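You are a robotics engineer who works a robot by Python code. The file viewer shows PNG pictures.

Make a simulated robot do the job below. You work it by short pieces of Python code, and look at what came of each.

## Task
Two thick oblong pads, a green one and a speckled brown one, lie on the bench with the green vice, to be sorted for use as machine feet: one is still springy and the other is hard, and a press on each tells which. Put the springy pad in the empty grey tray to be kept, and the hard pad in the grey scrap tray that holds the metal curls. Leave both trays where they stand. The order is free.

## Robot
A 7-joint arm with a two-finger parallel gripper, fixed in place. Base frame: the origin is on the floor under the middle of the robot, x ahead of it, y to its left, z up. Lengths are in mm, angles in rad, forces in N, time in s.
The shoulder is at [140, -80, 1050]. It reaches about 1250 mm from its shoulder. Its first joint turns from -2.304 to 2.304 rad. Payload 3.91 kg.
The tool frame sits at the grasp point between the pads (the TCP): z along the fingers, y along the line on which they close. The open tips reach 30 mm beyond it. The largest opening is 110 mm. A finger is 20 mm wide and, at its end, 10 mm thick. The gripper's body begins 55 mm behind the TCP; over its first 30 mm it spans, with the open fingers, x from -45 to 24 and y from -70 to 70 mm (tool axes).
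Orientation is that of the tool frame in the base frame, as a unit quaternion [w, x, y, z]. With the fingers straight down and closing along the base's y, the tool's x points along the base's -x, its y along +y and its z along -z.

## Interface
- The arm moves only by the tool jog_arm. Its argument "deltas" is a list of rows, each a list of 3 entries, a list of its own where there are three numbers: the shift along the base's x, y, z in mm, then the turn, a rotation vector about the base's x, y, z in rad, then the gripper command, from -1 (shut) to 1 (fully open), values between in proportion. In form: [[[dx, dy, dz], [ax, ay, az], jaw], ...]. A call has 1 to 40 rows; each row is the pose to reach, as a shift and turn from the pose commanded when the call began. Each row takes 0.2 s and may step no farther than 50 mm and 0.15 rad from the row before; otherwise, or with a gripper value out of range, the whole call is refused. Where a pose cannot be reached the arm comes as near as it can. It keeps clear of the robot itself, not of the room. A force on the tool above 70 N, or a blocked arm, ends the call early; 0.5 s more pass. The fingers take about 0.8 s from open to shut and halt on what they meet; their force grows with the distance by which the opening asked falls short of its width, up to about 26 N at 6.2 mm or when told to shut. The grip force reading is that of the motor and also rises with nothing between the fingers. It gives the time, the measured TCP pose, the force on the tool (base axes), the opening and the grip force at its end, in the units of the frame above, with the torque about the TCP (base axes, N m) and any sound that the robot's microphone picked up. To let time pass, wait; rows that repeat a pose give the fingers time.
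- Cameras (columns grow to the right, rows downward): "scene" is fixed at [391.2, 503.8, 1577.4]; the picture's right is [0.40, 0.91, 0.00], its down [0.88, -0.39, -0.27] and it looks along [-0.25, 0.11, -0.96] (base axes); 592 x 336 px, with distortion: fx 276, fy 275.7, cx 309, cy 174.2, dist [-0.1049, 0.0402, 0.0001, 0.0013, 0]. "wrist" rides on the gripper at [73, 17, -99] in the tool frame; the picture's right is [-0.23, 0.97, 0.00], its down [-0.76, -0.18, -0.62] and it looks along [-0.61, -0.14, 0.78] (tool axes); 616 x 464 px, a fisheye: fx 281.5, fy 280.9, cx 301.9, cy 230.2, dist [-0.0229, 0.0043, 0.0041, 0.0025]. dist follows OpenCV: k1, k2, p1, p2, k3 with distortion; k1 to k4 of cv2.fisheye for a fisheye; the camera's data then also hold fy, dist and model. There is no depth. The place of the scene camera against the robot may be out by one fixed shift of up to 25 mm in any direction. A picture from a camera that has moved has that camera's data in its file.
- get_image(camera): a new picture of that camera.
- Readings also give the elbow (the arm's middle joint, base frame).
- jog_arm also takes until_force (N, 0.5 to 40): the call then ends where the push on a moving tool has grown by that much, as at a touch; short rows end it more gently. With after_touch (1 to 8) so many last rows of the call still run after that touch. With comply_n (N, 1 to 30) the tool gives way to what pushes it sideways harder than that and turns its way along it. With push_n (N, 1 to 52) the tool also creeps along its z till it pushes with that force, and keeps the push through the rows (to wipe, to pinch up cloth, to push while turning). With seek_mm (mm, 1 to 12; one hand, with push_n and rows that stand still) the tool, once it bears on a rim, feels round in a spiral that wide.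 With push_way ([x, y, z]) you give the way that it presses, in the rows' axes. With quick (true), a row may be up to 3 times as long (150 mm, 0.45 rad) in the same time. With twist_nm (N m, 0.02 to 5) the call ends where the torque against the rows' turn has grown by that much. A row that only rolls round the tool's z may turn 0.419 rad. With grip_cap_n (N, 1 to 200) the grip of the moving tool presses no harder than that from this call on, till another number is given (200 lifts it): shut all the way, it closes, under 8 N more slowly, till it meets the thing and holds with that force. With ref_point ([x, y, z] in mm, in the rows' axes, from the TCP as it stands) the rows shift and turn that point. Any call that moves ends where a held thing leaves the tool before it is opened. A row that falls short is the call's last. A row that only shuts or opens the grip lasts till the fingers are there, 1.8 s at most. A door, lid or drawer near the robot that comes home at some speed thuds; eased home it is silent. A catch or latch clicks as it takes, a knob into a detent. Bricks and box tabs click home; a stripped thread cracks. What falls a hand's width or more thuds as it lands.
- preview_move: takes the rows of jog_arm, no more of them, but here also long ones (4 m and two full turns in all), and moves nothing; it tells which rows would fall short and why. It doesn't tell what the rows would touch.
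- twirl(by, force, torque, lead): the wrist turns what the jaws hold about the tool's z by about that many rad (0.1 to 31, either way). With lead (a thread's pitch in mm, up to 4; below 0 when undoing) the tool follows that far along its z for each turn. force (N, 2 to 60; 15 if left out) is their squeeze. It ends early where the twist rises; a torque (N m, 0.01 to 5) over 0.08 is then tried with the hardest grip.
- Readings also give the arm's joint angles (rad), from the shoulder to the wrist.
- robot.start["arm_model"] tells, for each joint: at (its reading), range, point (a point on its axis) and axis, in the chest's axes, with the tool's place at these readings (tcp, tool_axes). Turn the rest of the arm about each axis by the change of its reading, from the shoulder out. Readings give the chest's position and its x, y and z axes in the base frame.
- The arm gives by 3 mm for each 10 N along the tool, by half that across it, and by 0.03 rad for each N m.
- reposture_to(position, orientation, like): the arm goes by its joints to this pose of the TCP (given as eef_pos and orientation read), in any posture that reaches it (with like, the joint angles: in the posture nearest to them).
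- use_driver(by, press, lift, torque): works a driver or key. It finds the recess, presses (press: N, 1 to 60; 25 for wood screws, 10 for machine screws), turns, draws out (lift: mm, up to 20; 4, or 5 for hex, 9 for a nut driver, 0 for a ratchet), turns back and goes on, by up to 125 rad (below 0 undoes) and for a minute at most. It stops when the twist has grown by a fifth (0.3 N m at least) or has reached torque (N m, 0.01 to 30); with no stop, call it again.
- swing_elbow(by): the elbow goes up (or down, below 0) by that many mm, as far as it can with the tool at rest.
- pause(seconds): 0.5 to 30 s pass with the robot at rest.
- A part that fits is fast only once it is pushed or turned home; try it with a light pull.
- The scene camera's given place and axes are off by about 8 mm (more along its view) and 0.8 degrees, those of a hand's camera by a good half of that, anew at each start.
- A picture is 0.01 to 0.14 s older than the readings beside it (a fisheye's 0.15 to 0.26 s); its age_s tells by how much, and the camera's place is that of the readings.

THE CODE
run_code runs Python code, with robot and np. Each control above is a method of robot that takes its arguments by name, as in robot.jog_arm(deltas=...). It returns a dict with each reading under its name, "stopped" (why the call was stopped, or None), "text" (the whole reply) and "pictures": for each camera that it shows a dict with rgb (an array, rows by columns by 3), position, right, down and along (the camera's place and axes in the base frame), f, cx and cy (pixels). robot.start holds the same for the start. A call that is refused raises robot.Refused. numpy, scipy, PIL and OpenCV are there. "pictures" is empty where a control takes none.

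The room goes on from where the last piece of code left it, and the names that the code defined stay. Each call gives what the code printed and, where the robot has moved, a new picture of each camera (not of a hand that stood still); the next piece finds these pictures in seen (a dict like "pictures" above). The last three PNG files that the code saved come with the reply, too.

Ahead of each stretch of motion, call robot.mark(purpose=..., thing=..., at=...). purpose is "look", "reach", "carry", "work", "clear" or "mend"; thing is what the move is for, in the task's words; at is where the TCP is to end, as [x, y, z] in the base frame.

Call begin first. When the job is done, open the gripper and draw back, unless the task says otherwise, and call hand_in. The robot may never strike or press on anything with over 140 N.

Request:
begin()

```text
The code runs in /workdir/runs/start0.
clock: 0.0
eef_pos: [-60.1, 530.8, 1090.4]
orientation: [0.0, 0.0, 1.0, 0.0]
wrist_force: [-0.2, 0.2, -0.7]
ft_torque: [-0.03, -0.01, 0.01]
opening: 110.1
grip_force: 0.1
joint angles: [-1.744, 0.321, 0.173, 1.874, -0.066, 0.951, 1.946]
elbow: [94.3, 128.7, 1548.1]
chest position: [140.3, -0.6, 1049.5]
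chest axes: [[1.0, 0.0, 0.0], [0.0, 1.0, 0.0], [0.0, 0.0, 1.0]]
at 0 s; pictures: scene, wrist
```

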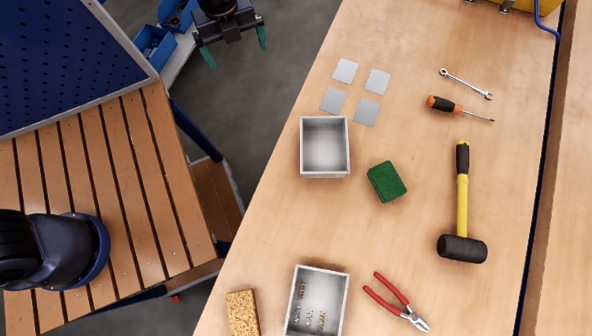

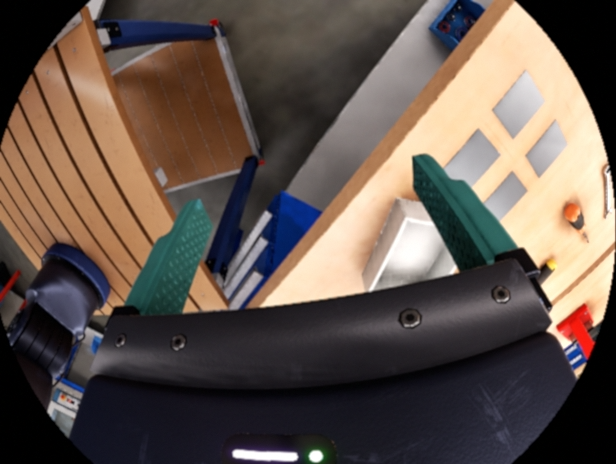

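```python
import cv2
from PIL import Image
print(robot.start.keys())
for k,v in robot.start.items():
    if k!='pictures': print(k, v)
for c,p in robot.start['pictures'].items():
    print(c,{k:(v if k!='rgb' else v.shape) for k,v in p.items()})
S0=robot.start['pictures']['scene']; W0=robot.start['pictures']['wrist']
Image.fromarray(S0['rgb']).resize((592*3,336*3),Image.LANCZOS).save('s.png')
Image.fromarray(W0['rgb']).resize((616*2,464*2),Image.LANCZOS).save('w.png')
```

```text
dict_keys(['stopped', 'text', 'clock', 'eef_pos', 'orientation', 'wrist_force', 'ft_torque', 'opening', 'grip_force', 'joint angles', 'elbow', 'chest position', 'chest axes', 'pictures', 'arm_model'])
stopped None
text clock: 0.0
eef_pos: [-60.1, 530.8, 1090.4]
orientation: [0.0, 0.0, 1.0, 0.0]
wrist_force: [-0.2, 0.2, -0.7]
ft_torque: [-0.03, -0.01, 0.01]
opening: 110.1
grip_force: 0.1
joint angles: [-1.744, 0.321, 0.173, 1.874, -0.066, 0.951, 1.946]
elbow: [94.3, 128.7, 1548.1]
chest position: [140.3, -0.6, 1049.5]
chest axes: [[1.0, 0.0, 0.0], [0.0, 1.0, 0.0], [0.0, 0.0, 1.0]]
clock 0.0
eef_pos [-60.1, 530.8, 1090.4]
orientation [0.0, 0.0, 1.0, 0.0]
wrist_force [-0.2, 0.2, -0.7]
ft_torque [-0.03, -0.01, 0.01]
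opening 110.1
grip_force 0.1
joint angles [-1.744, 0.321, 0.173, 1.874, -0.066, 0.951, 1.946]
elbow [94.3, 128.7, 1548.1]
chest position [140.3, -0.6, 1049.5]
chest axes [[1.0, 0.0, 0.0], [0.0, 1.0, 0.0], [0.0, 0.0, 1.0]]
arm_model {'at': [-1.74323, 0.32166, 0.17314, 1.87413, -0.06702, 0.95138, 1.94657], 'range': [[-2.25147, 2.25147], [-1.46608, 2.05949], [-2.56563, 2.56563], [0.03491, 2.56563], [-2.86234, 2.86234], [-2.00713, 2.00713], [-3.00197, 3.00197]], 'point': [[0.0, -80.0, -169.8], [0.0, -80.0, 0.2], [-8.8, -29.5, 154.1], [-44.0, 128.1, 499.4], [-98.5, 274.2, 442.8], [-199.9, 531.3, 245.8], [-199.9, 531.3, 175.8]], 'axis': [[0.0, 0.0, -1.0], [-0.9852, -0.1715, 0.0], [-0.0542, 0.3114, 0.9487], [-0.9424, -0.33, 0.0545], [-0.2988, 0.7574, -0.5806], [-0.9302, -0.367, -0.0001], [0.0001, -0.0001, -1.0]], 'slides': [False, False, False, False, False, False, False], 'tcp': [-199.9, 531.3, 40.8], 'tool_axes': [[-1.0, 0.0, -0.0001], [0.0, 1.0, -0.0001], [0.0001, -0.0001, -1.0]]}
scene {'position': array([ 391.2,  503.8, 1577.4]), 'right': array([0.4042, 0.9147, 0.    ]), 'down': array([ 0.8804, -0.389 , -0.2713]), 'along': array([-0.2482,  0.1097, -0.9625]), 'f': 276.0, 'cx': 309.0, 'cy': 174.2, 'fy': 275.7, 'dist': array([-1.049e-01,  4.020e-02,  1.000e-04,  1.300e-03,  0.000e+00]), 'model': 'radial', 'age_s': 0.033, 'rgb': (336, 592, 3)}
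wrist {'position': array([-133.3,  549.3, 1187.9]), 'right': array([0.2258, 0.9742, 0.    ]), 'down': array([ 0.7622, -0.1767,  0.6228]), 'along': array([ 0.6067, -0.1405, -0.7824]), 'f': 281.5, 'cx': 301.9, 'cy': 230.2, 'fy': 280.9, 'dist': array([-0.0229,  0.0043,  0.0041,  0.0025]), 'model': 'fisheye', 'age_s': 0.175, 'rgb': (464, 616, 3)}
at 0 s; pictures: s.png, w.png
```

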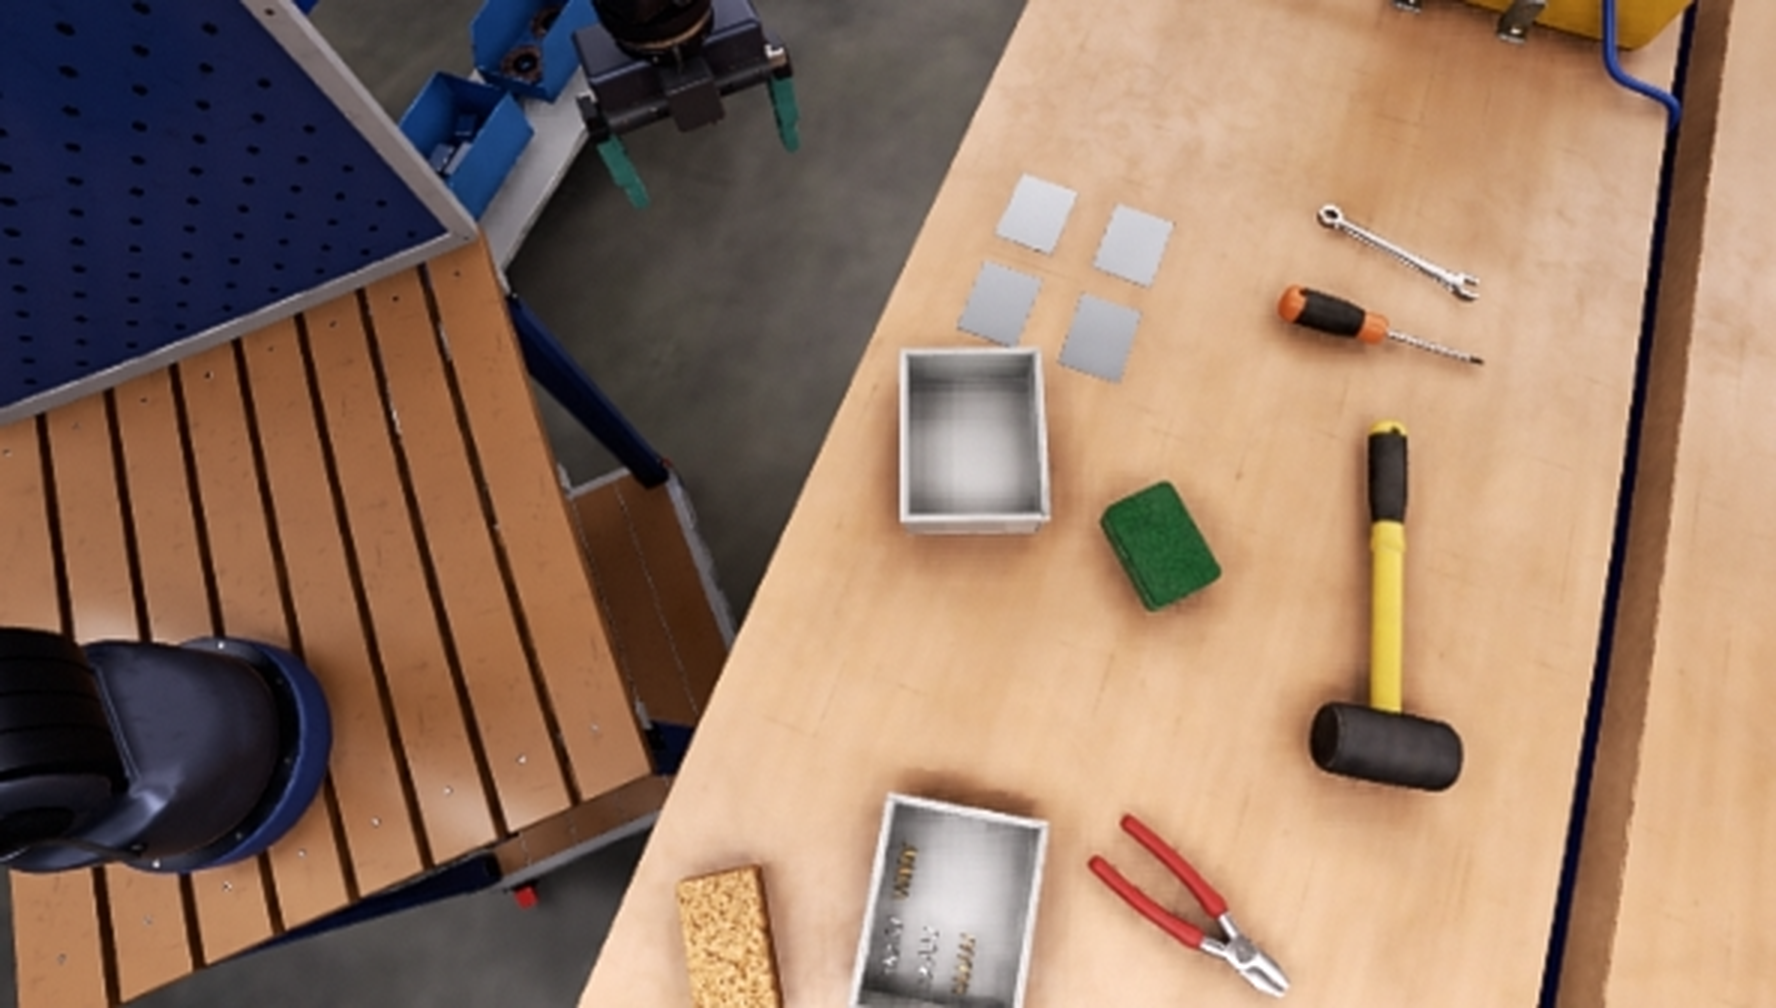

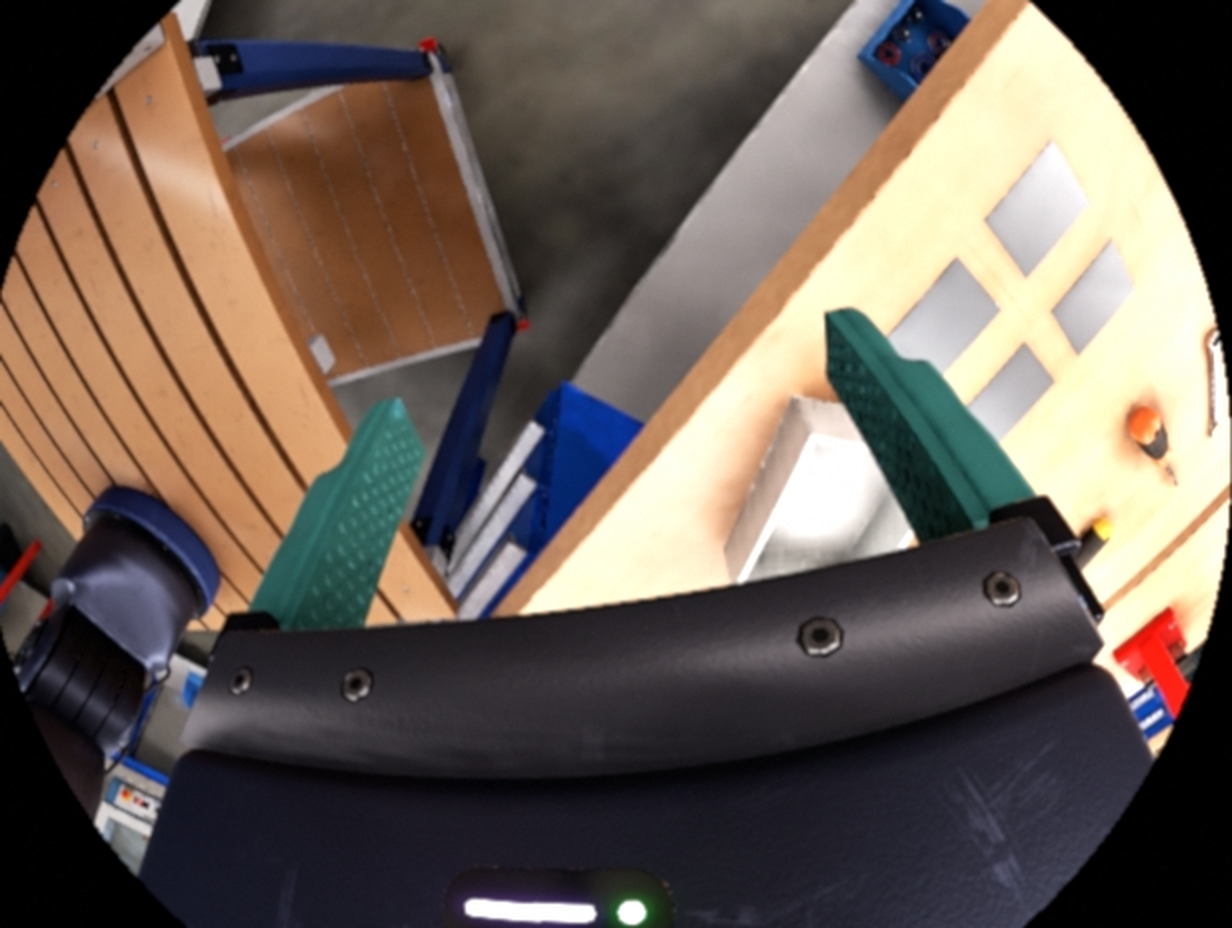

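```python
from scipy.spatial.transform import Rotation as Rot
def Kof(p): return np.array([[p['f'],0,p['cx']],[0,p['fy'],p['cy']],[0,0,1.]])
def Rof(p): return np.stack([p['right'],p['down'],p['along']],1)
def ray(p,uv):
    uv=np.array(uv,float).reshape(-1,1,2)
    if p['model']=='fisheye': n=cv2.fisheye.undistortPoints(uv,Kof(p),np.array(p['dist']).reshape(4,1))
    else: n=cv2.undistortPointsIter(uv,Kof(p),np.array(p['dist']),None,None,(3,100,1e-9))
    n=n.reshape(-1,2); d=np.c_[n,np.ones(len(n))]@Rof(p).T
    return d/np.linalg.norm(d,axis=1,keepdims=True)
def proj(p,X):
    X=(np.array(X,float).reshape(-1,3)-p['position'])@Rof(p)
    if p['model']=='fisheye':
        r=np.hypot(X[:,0],X[:,1]); th=np.arctan2(r,X[:,2]); k=p['dist']
        td=th*(1+k[0]*th**2+k[1]*th**4+k[2]*th**6+k[3]*th**8)
        return np.c_[p['f']*td*X[:,0]/r+p['cx'],p['fy']*td*X[:,1]/r+p['cy']]
    return cv2.projectPoints(X,np.zeros(3),np.zeros(3),Kof(p),np.array(p['dist']))[0].reshape(-1,2)
def onz(p,uv,z):
    d=ray(p,uv); t=(z-p['position'][2])/d[:,2]
    return p['position']+d*t[:,None]
def tri(obs):
    A=np.zeros((3,3));b=np.zeros(3)
    for p,uv in obs:
        d=ray(p,uv)[0];M=np.eye(3)-np.outer(d,d);A+=M;b+=M@p['position']
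    X=np.linalg.solve(A,b)
    return X,[round(float(np.linalg.norm(np.cross(X-p['position'],ray(p,uv)[0]))),1) for p,uv in obs]
def un(uv,s): return (np.array(uv,float)+0.5)/s-0.5
def crop(p,x0,y0,x1,y1,s,name,gamma=1):
    im=p['rgb'][y0:y1,x0:x1]
    if gamma!=1: im=(255*(im/255.)**gamma).astype(np.uint8)
    Image.fromarray(im).resize(((x1-x0)*s,(y1-y0)*s),Image.BICUBIC).save(name)
np.set_printoptions(precision=2,suppress=True)
sp=[(1025,173),(1077,191),(1048,254),(996,235),(1120,203),(1175,223),(1148,288),(1093,266),(987,260),(1042,279),(1085,291),(1141,311)]
wp=[(1052,142),(1087,203),(1027,276),(986,220),(1113,240),(1133,287),(1078,353),(1053,313),(957,258),(999,310),(1025,343),(1053,382)]
for a,b in zip(sp,wp): print(tri([(S0,un(a,3)),(W0,un(b,2))]))
print('tips',proj(S0,[[-60.1,530.8-60,1060.4],[-60.1,530.8+60,1060.4]])*3+1, proj(W0,[[-60.1,530.8-55,1060.4],[-60.1,530.8+55,1060.4]])*2+.5)
crop(S0,285,100,425,220,8,'a.png'); crop(S0,210,250,370,336,8,'b.png')
```

```text
(array([-84.62, 821.91, 887.29]), [2.3, 2.3])
(array([-43.63, 859.44, 888.14]), [2.0, 2.0])
(array([  9.04, 802.95, 887.32]), [4.8, 4.8])
(array([-31.49, 765.96, 884.72]), [3.8, 3.8])
(array([-15.24, 893.83, 887.13]), [2.8, 2.8])
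(array([ 25.94, 934.55, 884.17]), [2.1, 2.1])
(array([ 79.82, 875.76, 884.86]), [4.6, 4.6])
(array([ 39.48, 835.38, 888.19]), [3.6, 3.6])
(array([ -7.55, 744.14, 885.78]), [2.6, 2.6])
(array([ 32.98, 783.29, 886.56]), [2.7, 2.7])
(array([ 61.99, 813.93, 887.45]), [1.7, 1.7])
(array([101.92, 853.76, 887.23]), [2.2, 2.2])
tips [[645.86 199.52]
 [794.06 144.39]] [[412.3  423.93]
 [802.63 346.67]]
at 0 s; pictures: a.png, b.png
```

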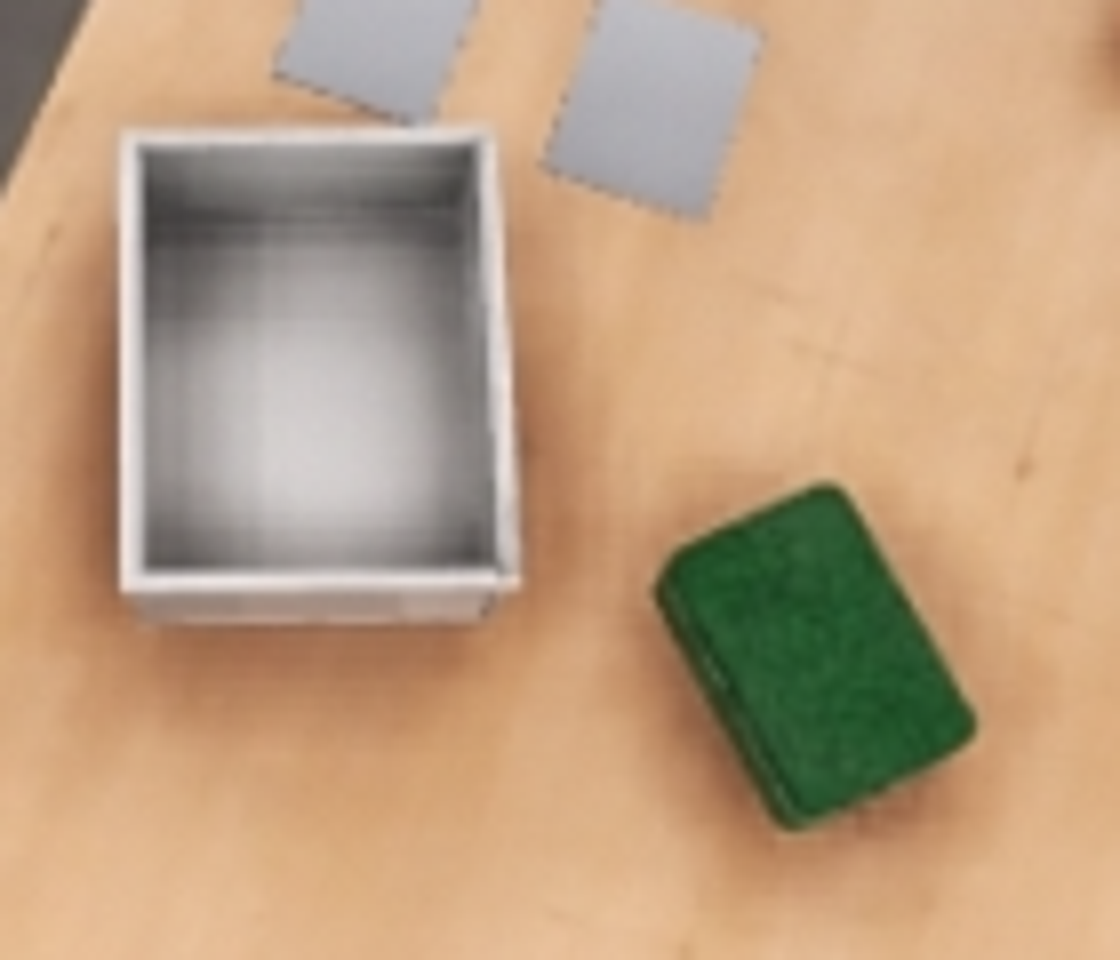

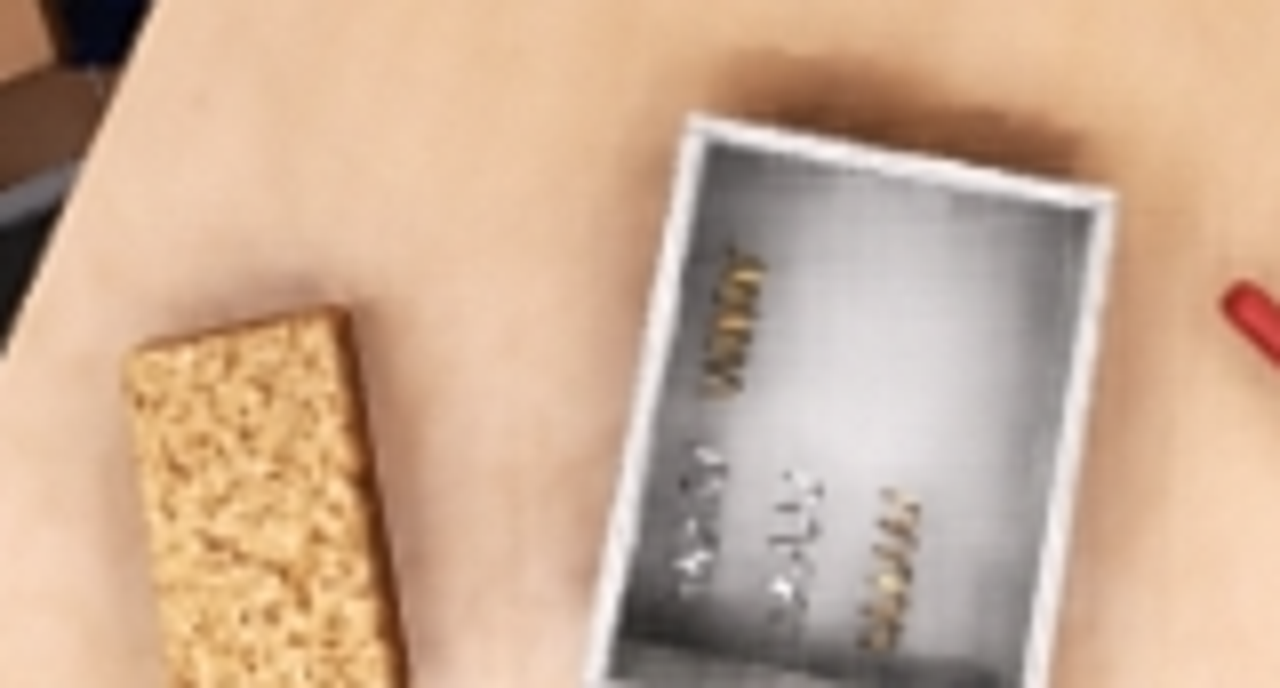

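```python
def cu(uv,x0,y0,s): return un(uv,s)+[x0,y0]
def rect(P):
    e=[P[(i+1)%4]-P[i] for i in range(4)]
    print(P,'centre',P.mean(0),'len',[round(np.linalg.norm(v),1) for v in e],'ang',[round(np.degrees(np.arctan2(v[1],v[0])),1) for v in e])
g_s=cu([(662,560),(835,474),(985,732),(805,828)],285,100,8)
t1_s=cu([(121,130),(494,128),(521,590),(122,592)],285,100,8)
b_s=cu([(122,355),(330,313),(392,688),(168,688)],210,250,8)
t2_s=cu([(690,113),(1117,192),(1052,688),(584,688)],210,250,8)
rect(onz(S0,g_s,916)); rect(onz(S0,t1_s,950)); rect(onz(S0,b_s,916)); rect(onz(S0,t2_s,950))
print(onz(S0,cu([(140,625),(482,622)],285,100,8),886))
print(tri([(S0,t1_s[0]),(W0,un((812,432),2))]), tri([(S0,t1_s[3]),(W0,un((737,580),2))]))
print(onz(W0,un((792,396),2),886))
```

```text
[[268.75 718.03 916.  ]
 [265.68 782.12 916.  ]
 [359.18 785.19 916.  ]
 [362.62 719.43 916.  ]] centre [314.06 751.19 916.  ] len [np.float64(64.2), np.float64(93.6), np.float64(65.9), np.float64(93.9)] ang [np.float64(92.7), np.float64(1.9), np.float64(-87.0), np.float64(-179.1)]
[[ 79.63 615.74 950.  ]
 [126.43 723.92 950.  ]
 [266.35 664.32 950.  ]
 [219.2  556.08 950.  ]] centre [172.9  640.01 950.  ] len [np.float64(117.9), np.float64(152.1), np.float64(118.1), np.float64(151.8)] ang [np.float64(66.6), np.float64(-23.1), np.float64(-113.5), np.float64(156.9)]
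[[402.35 289.15 916.  ]
 [414.77 348.53 916.  ]
 [514.16 327.5  916.  ]
 [490.16 269.83 916.  ]] centre [455.36 308.75 916.  ] len [np.float64(60.7), np.float64(101.6), np.float64(62.5), np.float64(89.9)] ang [np.float64(78.2), np.float64(-11.9), np.float64(-112.6), np.float64(167.6)]
[[403.84 466.62 950.  ]
 [470.11 564.31 950.  ]
 [576.84 494.67 950.  ]
 [527.54 382.91 950.  ]] centre [494.58 477.13 950.  ] len [np.float64(118.0), np.float64(127.4), np.float64(122.1), np.float64(149.4)] ang [np.float64(55.8), np.float64(-33.1), np.float64(-113.8), np.float64(145.9)]
[[214.24 562.34 886.  ]
 [258.2  664.3  886.  ]]
(array([ 70.4 , 622.62, 932.96]), [3.8, 3.8]) (array([210.67, 566.18, 919.66]), [7.5, 7.5])
[[ 75.54 627.04 886.  ]]
at 0 s; pictures: none, as the robot has not moved
```

```python
from scipy.interpolate import CubicSpline, PchipInterpolator
st={'p':np.array(robot.start['eef_pos'],float),'yaw':0.0,'jaw':1.0}
def jaw_of(w): return float(np.clip(w/110*2-1,-1,1))
def yaw_of(r):
    q=r['orientation'];M=Rot.from_quat([q[1],q[2],q[3],q[0]]).as_matrix();return float(np.arctan2(-M[0,1],M[1,1]))
def show(r):
    print({k:r[k] for k in ['stopped','clock','eef_pos','wrist_force','ft_torque','opening','grip_force']},'yaw',round(np.degrees(yaw_of(r)),1))
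def rounded(pts,rad):
    pts=[np.array(p,float) for p in pts]; out=[pts[0]]
    for i in range(1,len(pts)-1):
        a,b,c=pts[i-1:i+2]; la,lc=np.linalg.norm(a-b),np.linalg.norm(c-b)
        ra=min(rad,la*(0.5 if i>1 else 0.9)); rc=min(rad,lc*(0.5 if i<len(pts)-2 else 0.9))
        A=b+(a-b)/la*ra; C=b+(c-b)/lc*rc
        for t in np.linspace(0,1,20): out.append((1-t)**2*A+2*t*(1-t)*b+t*t*C)
    out.append(pts[-1]); return np.array(out)
def sm(u): u=np.clip(u,0,1); return u*u*(3-2*u)
def plan(pts,yaw=None,jaw=None,step=42,rad=50,yaw_span=(0,1),jaw_span=(0,1),ramp=3,nmin=3):
    P=rounded([st['p']]+list(pts),rad); s=np.r_[0,np.cumsum(np.linalg.norm(np.diff(P,axis=0),axis=1))]; L=s[-1]
    yaw=st['yaw'] if yaw is None else yaw; jaw=st['jaw'] if jaw is None else jaw
    for n in range(nmin,41):
        w=np.array([min(1,(i+1)/(ramp+1),(n-i)/(ramp+1)) for i in range(n)]); u=np.cumsum(w)/w.sum()
        Y=(yaw-st['yaw'])*sm((u-yaw_span[0])/(yaw_span[1]-yaw_span[0]))
        if (w/w.sum()*L).max()<=step and np.abs(np.diff(np.r_[0,Y])).max()<0.14: break
    X=np.stack([np.interp(u*L,s,P[:,k]) for k in range(3)],1)
    J=st['jaw']+(jaw-st['jaw'])*np.clip((u-jaw_span[0])/(jaw_span[1]-jaw_span[0]),0,1)
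    return [[(X[i]-st['p']).tolist(),[0,0,float(Y[i])],float(np.clip(J[i],-1,1))] for i in range(n)]
def run(rows,**kw):
    r=robot.jog_arm(deltas=rows,**kw)
    if r['stopped']: st['p']=np.array(r['eef_pos'],float); st['yaw']=yaw_of(r)
    else: st['p']=st['p']+rows[-1][0]; st['yaw']+=rows[-1][1][2]
    st['jaw']=rows[-1][2]; show(r); return r
rows=plan([[310,752,1025]],yaw=np.radians(2),jaw=-1,jaw_span=(0.1,0.8))
print(len(rows),robot.preview_move(deltas=rows)['text'])
robot.mark(purpose='reach',thing='green pad',at=[310,752,1025])
r=run(rows); print(r['text'])
```

```text
14 every row is in reach
{'stopped': None, 'clock': 3.5, 'eef_pos': [308.9, 753.1, 1023.2], 'wrist_force': [0.5, -0.5, 0.6], 'ft_torque': [-0.03, -0.02, 0.0], 'opening': 0.0, 'grip_force': 20.5} yaw 1.9
clock: 3.5
eef_pos: [308.9, 753.1, 1023.2]
orientation: [-0.001, -0.017, 1.0, 0.001]
wrist_force: [0.5, -0.5, 0.6]
ft_torque: [-0.03, -0.02, 0.0]
opening: 0.0
grip_force: 20.5
joint angles: [-1.311, 0.721, 0.096, 1.347, -0.07, 1.077, 1.384]
elbow: [237.7, 299.2, 1429.6]
joints allow a turn about the tool's z of: [2.269, -4.887]
chest position: [140.3, -0.5, 1049.5]
chest axes: [[1.0, 0.0, 0.0], [0.0, 1.0, -0.0001], [0.0, 0.0001, 1.0]]
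at 3 s; pictures: scene, wrist
```

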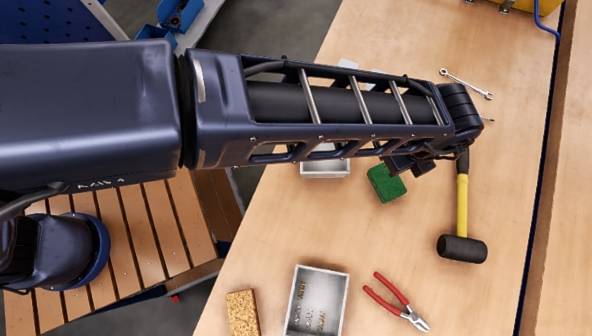

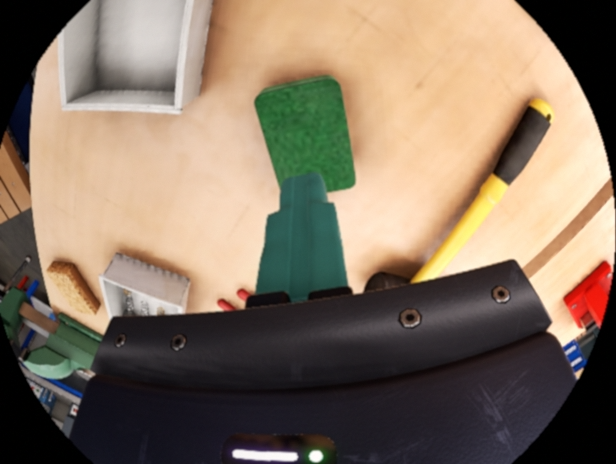

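```python
W1=seen['wrist'];S1=seen['scene']
crop(W1,230,55,380,215,7,'a.png'); crop(W1,0,230,210,410,6,'b.png'); crop(W1,40,0,230,130,6,'c.png')
print(W1['position'], proj(W1,onz(S0,g_s,916)))
```

```text
[ 235.8  768.1 1124.2] [[244.5  100.3 ]
 [329.46  78.93]
 [349.77 186.83]
 [275.9  202.4 ]]
at 3 s; pictures: a.png, b.png, c.png
```

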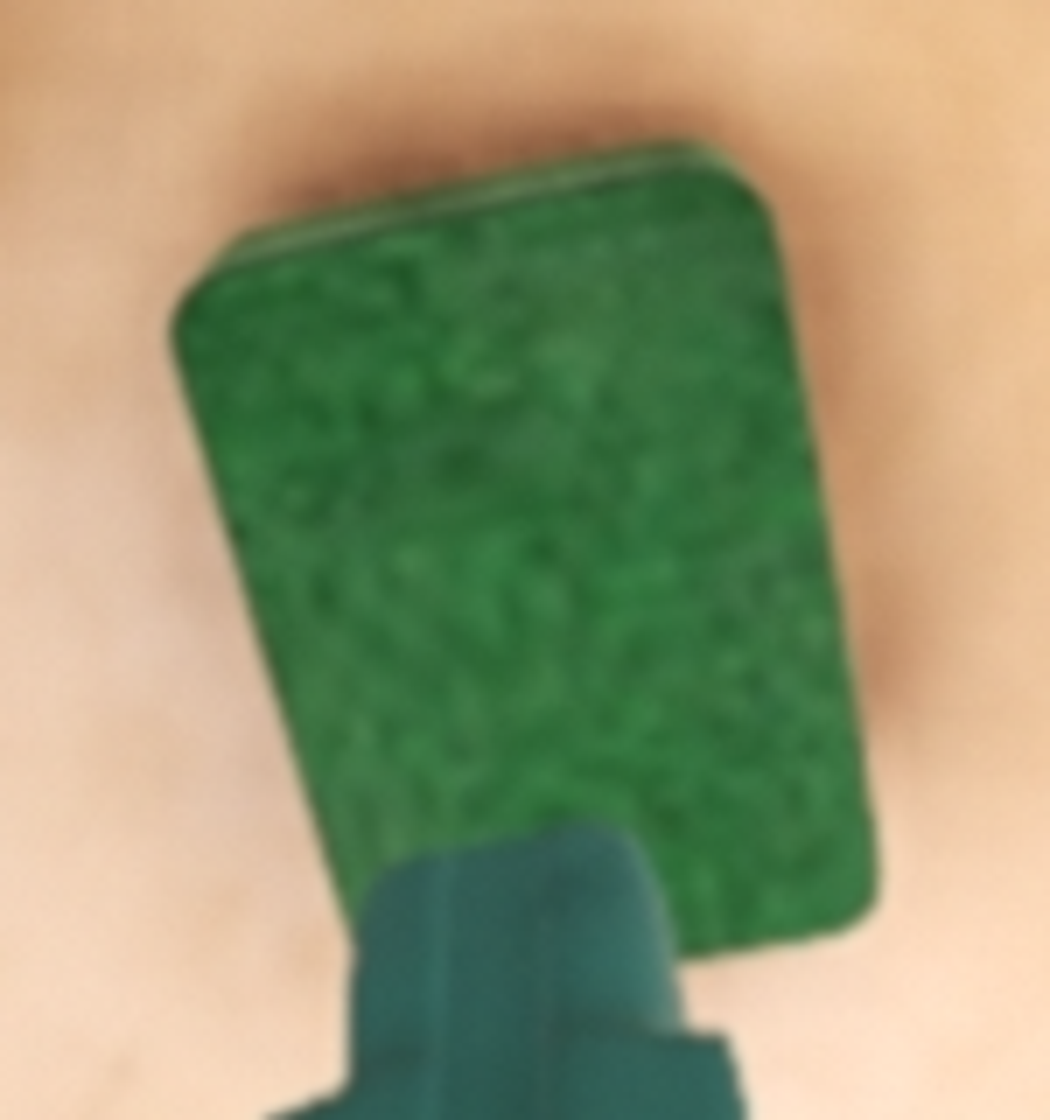

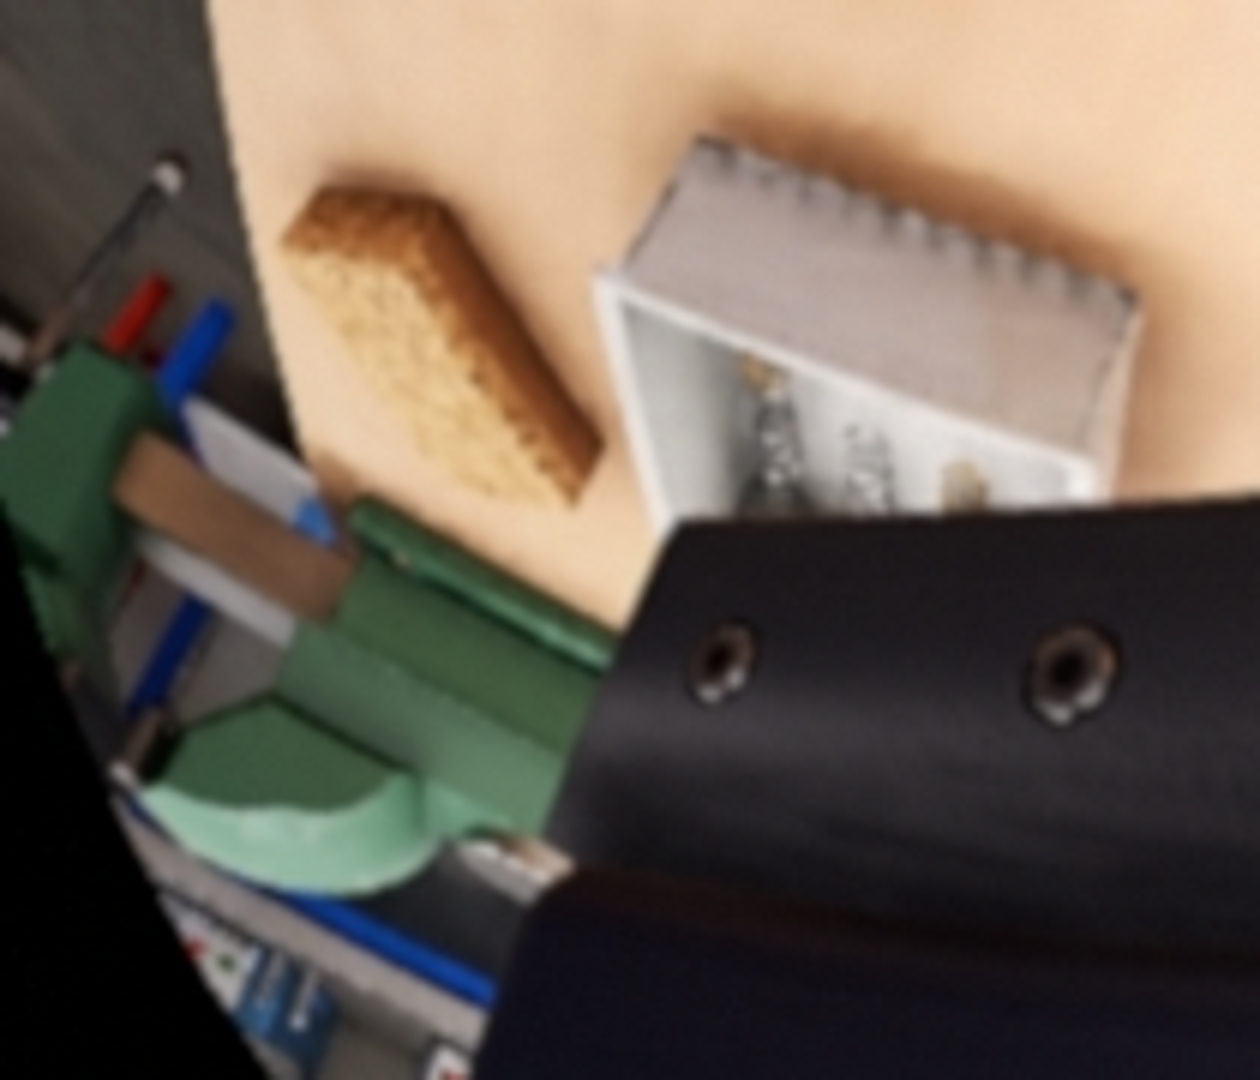

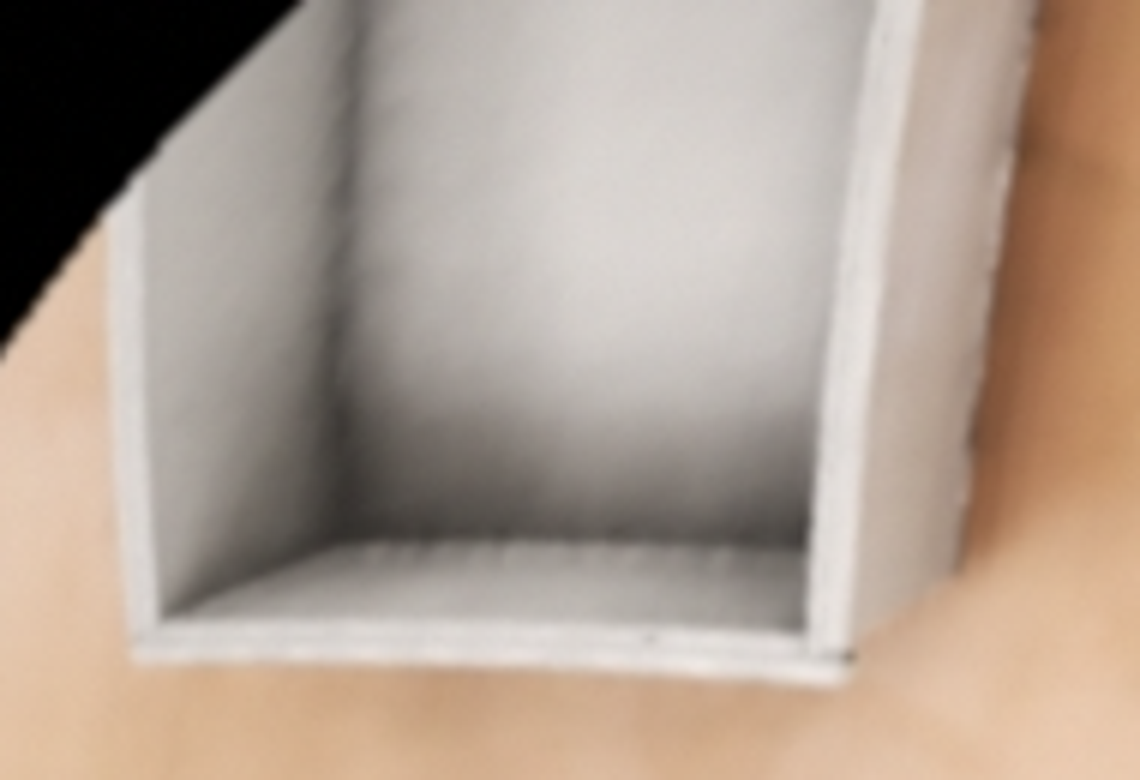

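```python
g_w=cu([(158,290),(762,152),(886,925),(375,1005)],230,55,7)
for i in range(4): print(tri([(S0,g_s[i]),(W1,g_w[i])]))
for z in (905,915,925): rect(onz(W1,g_w,z))
t1_w=cu([(852,686),(132,662),(960,572)],40,0,6)
print('tray1',tri([(S0,t1_s[2]),(W1,t1_w[0])]),tri([(S0,t1_s[3]),(W1,t1_w[1])]),tri([(S0,cu((482,622),285,100,8)),(W1,t1_w[2])]))
b_w=cu([(282,243),(400,268),(575,505),(478,495),(442,202),(603,445),(322,188)],0,230,6)
print('brown',tri([(S0,b_s[0]),(W1,b_w[0])]),tri([(S0,b_s[1]),(W1,b_w[1])]))
rect(onz(W1,b_w[:4],912)); print(onz(W1,b_w[4:],883))
t2_w=cu([(597,270),(1095,457),(700,137),(1140,297)],0,230,6)
print('tray2',tri([(S0,t2_s[0]),(W1,t2_w[0])]),tri([(S0,t2_s[1]),(W1,t2_w[1])]),onz(W1,t2_w[2:],883))
print('vice base',onz(W1,cu([(360,497),(615,635)],0,230,6),883))
print('mallet end',tri([(S0,un((1389,423),3)),(W1,(543,101))]),tri([(W0,un((1104,522),2)),(W1,(543,101))]))
p=np.array(r['eef_pos']);print('tip',(proj(W1,[p+[-10,-10,-30],p+[-10,0,-30],p+[-10,10,-30]])-[230,55])*7+3)
```

```text
(array([267.66, 721.84, 905.81]), [0.9, 0.9])
(array([264.82, 788.55, 904.45]), [2.0, 2.0])
(array([360.05, 788.79, 913.36]), [2.5, 2.5])
(array([363.36, 723.73, 907.38]), [1.8, 1.8])
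[[268.59 722.17 905.  ]
 [266.18 789.96 905.  ]
 [366.59 791.91 905.  ]
 [366.13 724.55 905.  ]] centre [316.87 757.14 905.  ] len [np.float64(67.8), np.float64(100.4), np.float64(67.4), np.float64(97.6)] ang [np.float64(92.0), np.float64(1.1), np.float64(-90.4), np.float64(-178.6)]
[[267.1  724.27 915.  ]
 [264.8  788.96 915.  ]
 [360.62 790.82 915.  ]
 [360.19 726.53 915.  ]] centre [313.17 757.64 915.  ] len [np.float64(64.7), np.float64(95.8), np.float64(64.3), np.float64(93.1)] ang [np.float64(92.0), np.float64(1.1), np.float64(-90.4), np.float64(-178.6)]
[[265.6  726.36 925.  ]
 [263.41 787.96 925.  ]
 [354.65 789.73 925.  ]
 [354.24 728.52 925.  ]] centre [309.48 758.14 925.  ] len [np.float64(61.6), np.float64(91.3), np.float64(61.2), np.float64(88.7)] ang [np.float64(92.0), np.float64(1.1), np.float64(-90.4), np.float64(-178.6)]
tray1 (array([262.37, 670.57, 926.67]), [0.7, 0.7]) (array([213.29, 557.59, 930.96]), [0.7, 0.7]) (array([257.02, 667.79, 873.27]), [1.4, 1.4])
brown (array([403.74, 287.11, 908.02]), [1.4, 1.4]) (array([415.86, 347.87, 911.27]), [1.0, 1.0])
[[401.77 296.78 912.  ]
 [416.11 349.88 912.  ]
 [518.28 330.45 912.  ]
 [514.69 278.87 912.  ]] centre [462.71 314.   912.  ] len [np.float64(55.0), np.float64(104.0), np.float64(51.7), np.float64(114.3)] ang [np.float64(74.9), np.float64(-10.8), np.float64(-94.0), np.float64(171.0)]
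[[418.65 342.74 883.  ]
 [524.35 320.   883.  ]
 [406.27 284.56 883.  ]]
tray2 (array([405.23, 466.17, 932.29]), [1.2, 1.2]) (array([473.29, 566.95, 932.52]), [1.4, 1.4]) [[411.97 465.72 883.  ]
 [478.   561.96 883.  ]]
vice base [[557.51 114.38 883.  ]
 [643.71 205.9  883.  ]]
mallet end (array([ 296.8 , 1009.06,  892.72]), [1.5, 1.5]) (array([ 295.09, 1002.58,  898.04]), [2.0, 2.0])
tip [[343.09 838.6 ]
 [474.69 814.49]
 [608.37 791.39]]
at 3 s; pictures: none, as the robot has not moved
```

```python
robot.mark(purpose='reach',thing='green pad',at=[315,756,938])
r=run(plan([[315,756,956]],step=25,ramp=2))
def down(d,s=2.5): return [[[0,0,-float(z)],[0,0,0],st['jaw']] for z in np.arange(s,d+1e-6,s)]
r=run(down(35),until_force=3); print(r['text'])
```

```text
{'stopped': None, 'clock': 4.9, 'eef_pos': [316.2, 755.8, 955.7], 'wrist_force': [0.3, -0.2, 0.4], 'ft_torque': [0.02, -0.04, 0.0], 'opening': 0.0, 'grip_force': 20.9} yaw 1.9
{'stopped': "stopped in row 9: the force on the tool changed by as much as was asked; the commanded pose now lies on the row's line, as far along as the tool got", 'clock': 7.1, 'eef_pos': [314.8, 755.8, 942.1], 'wrist_force': [-0.2, -0.5, 1.4], 'ft_torque': [0.0, -0.03, 0.03], 'opening': 0.0, 'grip_force': 20.5} yaw 1.9
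clock: 7.1
eef_pos: [314.8, 755.8, 942.1]
orientation: [-0.001, -0.017, 1.0, 0.001]
wrist_force: [-0.2, -0.5, 1.4]
ft_torque: [0.0, -0.03, 0.03]
opening: 0.0
grip_force: 20.5
joint angles: [-1.309, 0.801, 0.089, 1.379, -0.075, 0.963, 1.382]
elbow: [245.3, 324.8, 1394.5]
joints allow a turn about the tool's z of: [2.269, -4.887]
chest position: [140.3, -0.6, 1049.5]
chest axes: [[1.0, 0.0, 0.0], [0.0, 1.0, 0.0], [0.0, 0.0, 1.0]]
stopped in row 9: the force on the tool changed by as much as was asked; the commanded pose now lies on the row's line, as far along as the tool got
at 7 s; pictures: scene, wrist
```

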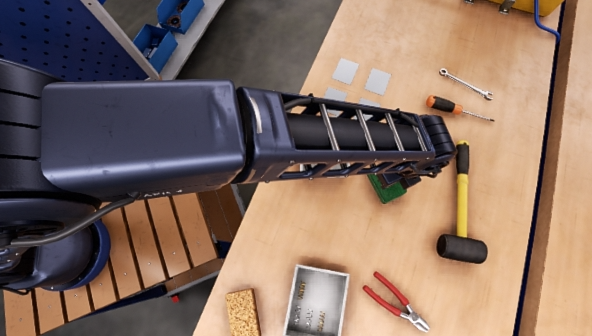

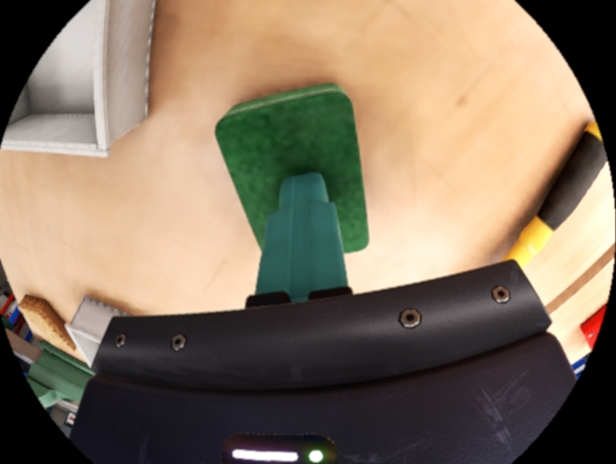

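```python
W2=seen['wrist']
robot.mark(purpose='work',thing='green pad',at=[315,756,936])
def press(d): return [[[0,0,-d*f],[0,0,0],st['jaw']] for f in (1/3,2/3,1,1,1)]
r=run(press(6)); print(r['text'])
```

```text
{'stopped': None, 'clock': 8.2, 'eef_pos': [315.2, 756.2, 936.7], 'wrist_force': [0.0, -1.0, 5.4], 'ft_torque': [-0.01, -0.01, 0.0], 'opening': 0.0, 'grip_force': 20.8} yaw 1.9
clock: 8.2
eef_pos: [315.2, 756.2, 936.7]
orientation: [-0.001, -0.017, 1.0, 0.001]
wrist_force: [0.0, -1.0, 5.4]
mean force: [-0.34, -0.67, 5.49]
ft_torque: [-0.01, -0.01, 0.0]
opening: 0.0
grip_force: 20.8
joint angles: [-1.309, 0.806, 0.089, 1.377, -0.075, 0.96, 1.382]
elbow: [245.9, 329.6, 1393.5]
joints allow a turn about the tool's z of: [2.269, -4.887]
chest position: [140.3, -0.6, 1049.5]
chest axes: [[1.0, 0.0, 0.0], [0.0, 1.0, 0.0001], [0.0, -0.0001, 1.0]]
at 8 s; pictures: scene, wrist
```

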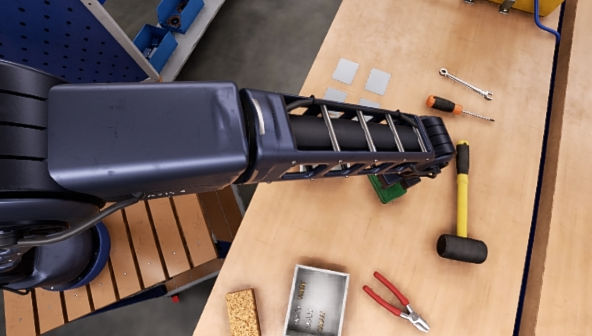

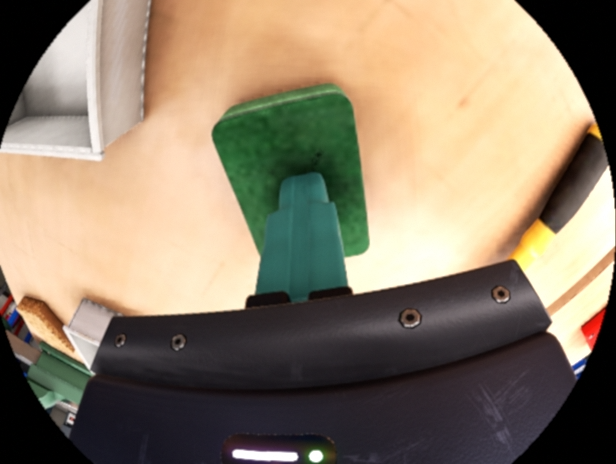

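```python
W3=seen['wrist']
robot.mark(purpose='work',thing='green pad',at=[315,756,931])
r=run(press(5)); print(r['text'])
```

```text
{'stopped': None, 'clock': 9.3, 'eef_pos': [315.5, 757.6, 933.0], 'wrist_force': [0.4, -1.6, 8.3], 'ft_torque': [0.01, 0.01, 0.02], 'opening': 0.0, 'grip_force': 20.1} yaw 1.9
clock: 9.3
eef_pos: [315.5, 757.6, 933.0]
orientation: [-0.001, -0.017, 1.0, 0.001]
wrist_force: [0.4, -1.6, 8.3]
mean force: [-0.06, -0.36, 7.79]
ft_torque: [0.01, 0.01, 0.02]
opening: 0.0
grip_force: 20.1
joint angles: [-1.309, 0.812, 0.089, 1.379, -0.077, 0.955, 1.382]
elbow: [246.2, 328.1, 1390.6]
joints allow a turn about the tool's z of: [2.269, -4.887]
chest position: [140.3, -0.7, 1049.5]
chest axes: [[1.0, 0.0, 0.0], [0.0, 1.0, 0.0001], [0.0, -0.0001, 1.0]]
at 9 s; pictures: scene, wrist
```

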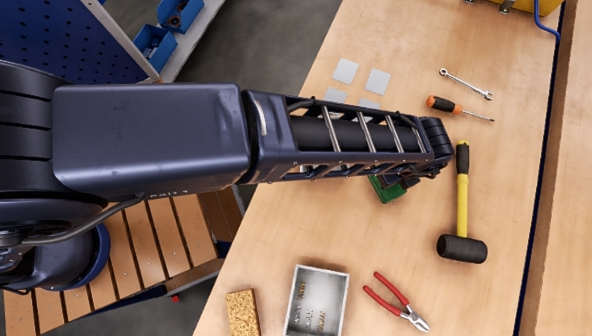

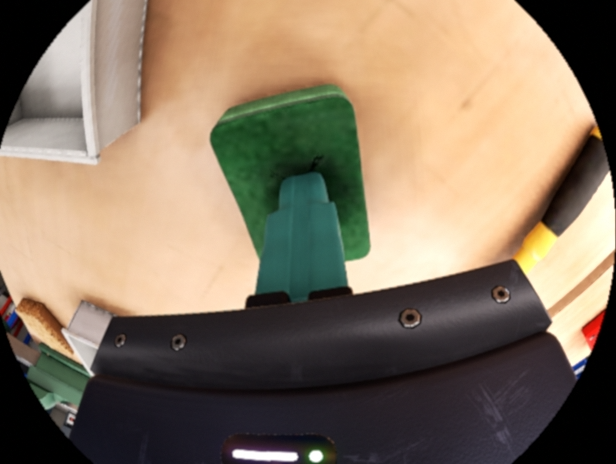

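```python
W4=seen['wrist']
crop(W2,200,70,390,270,6,'a.png',0.7); crop(W2,0,0,180,170,6,'b.png',1.5); crop(W0,345,180,475,310,8,'c.png',3)
```

```text
at 9 s; pictures: a.png, b.png, c.png
```

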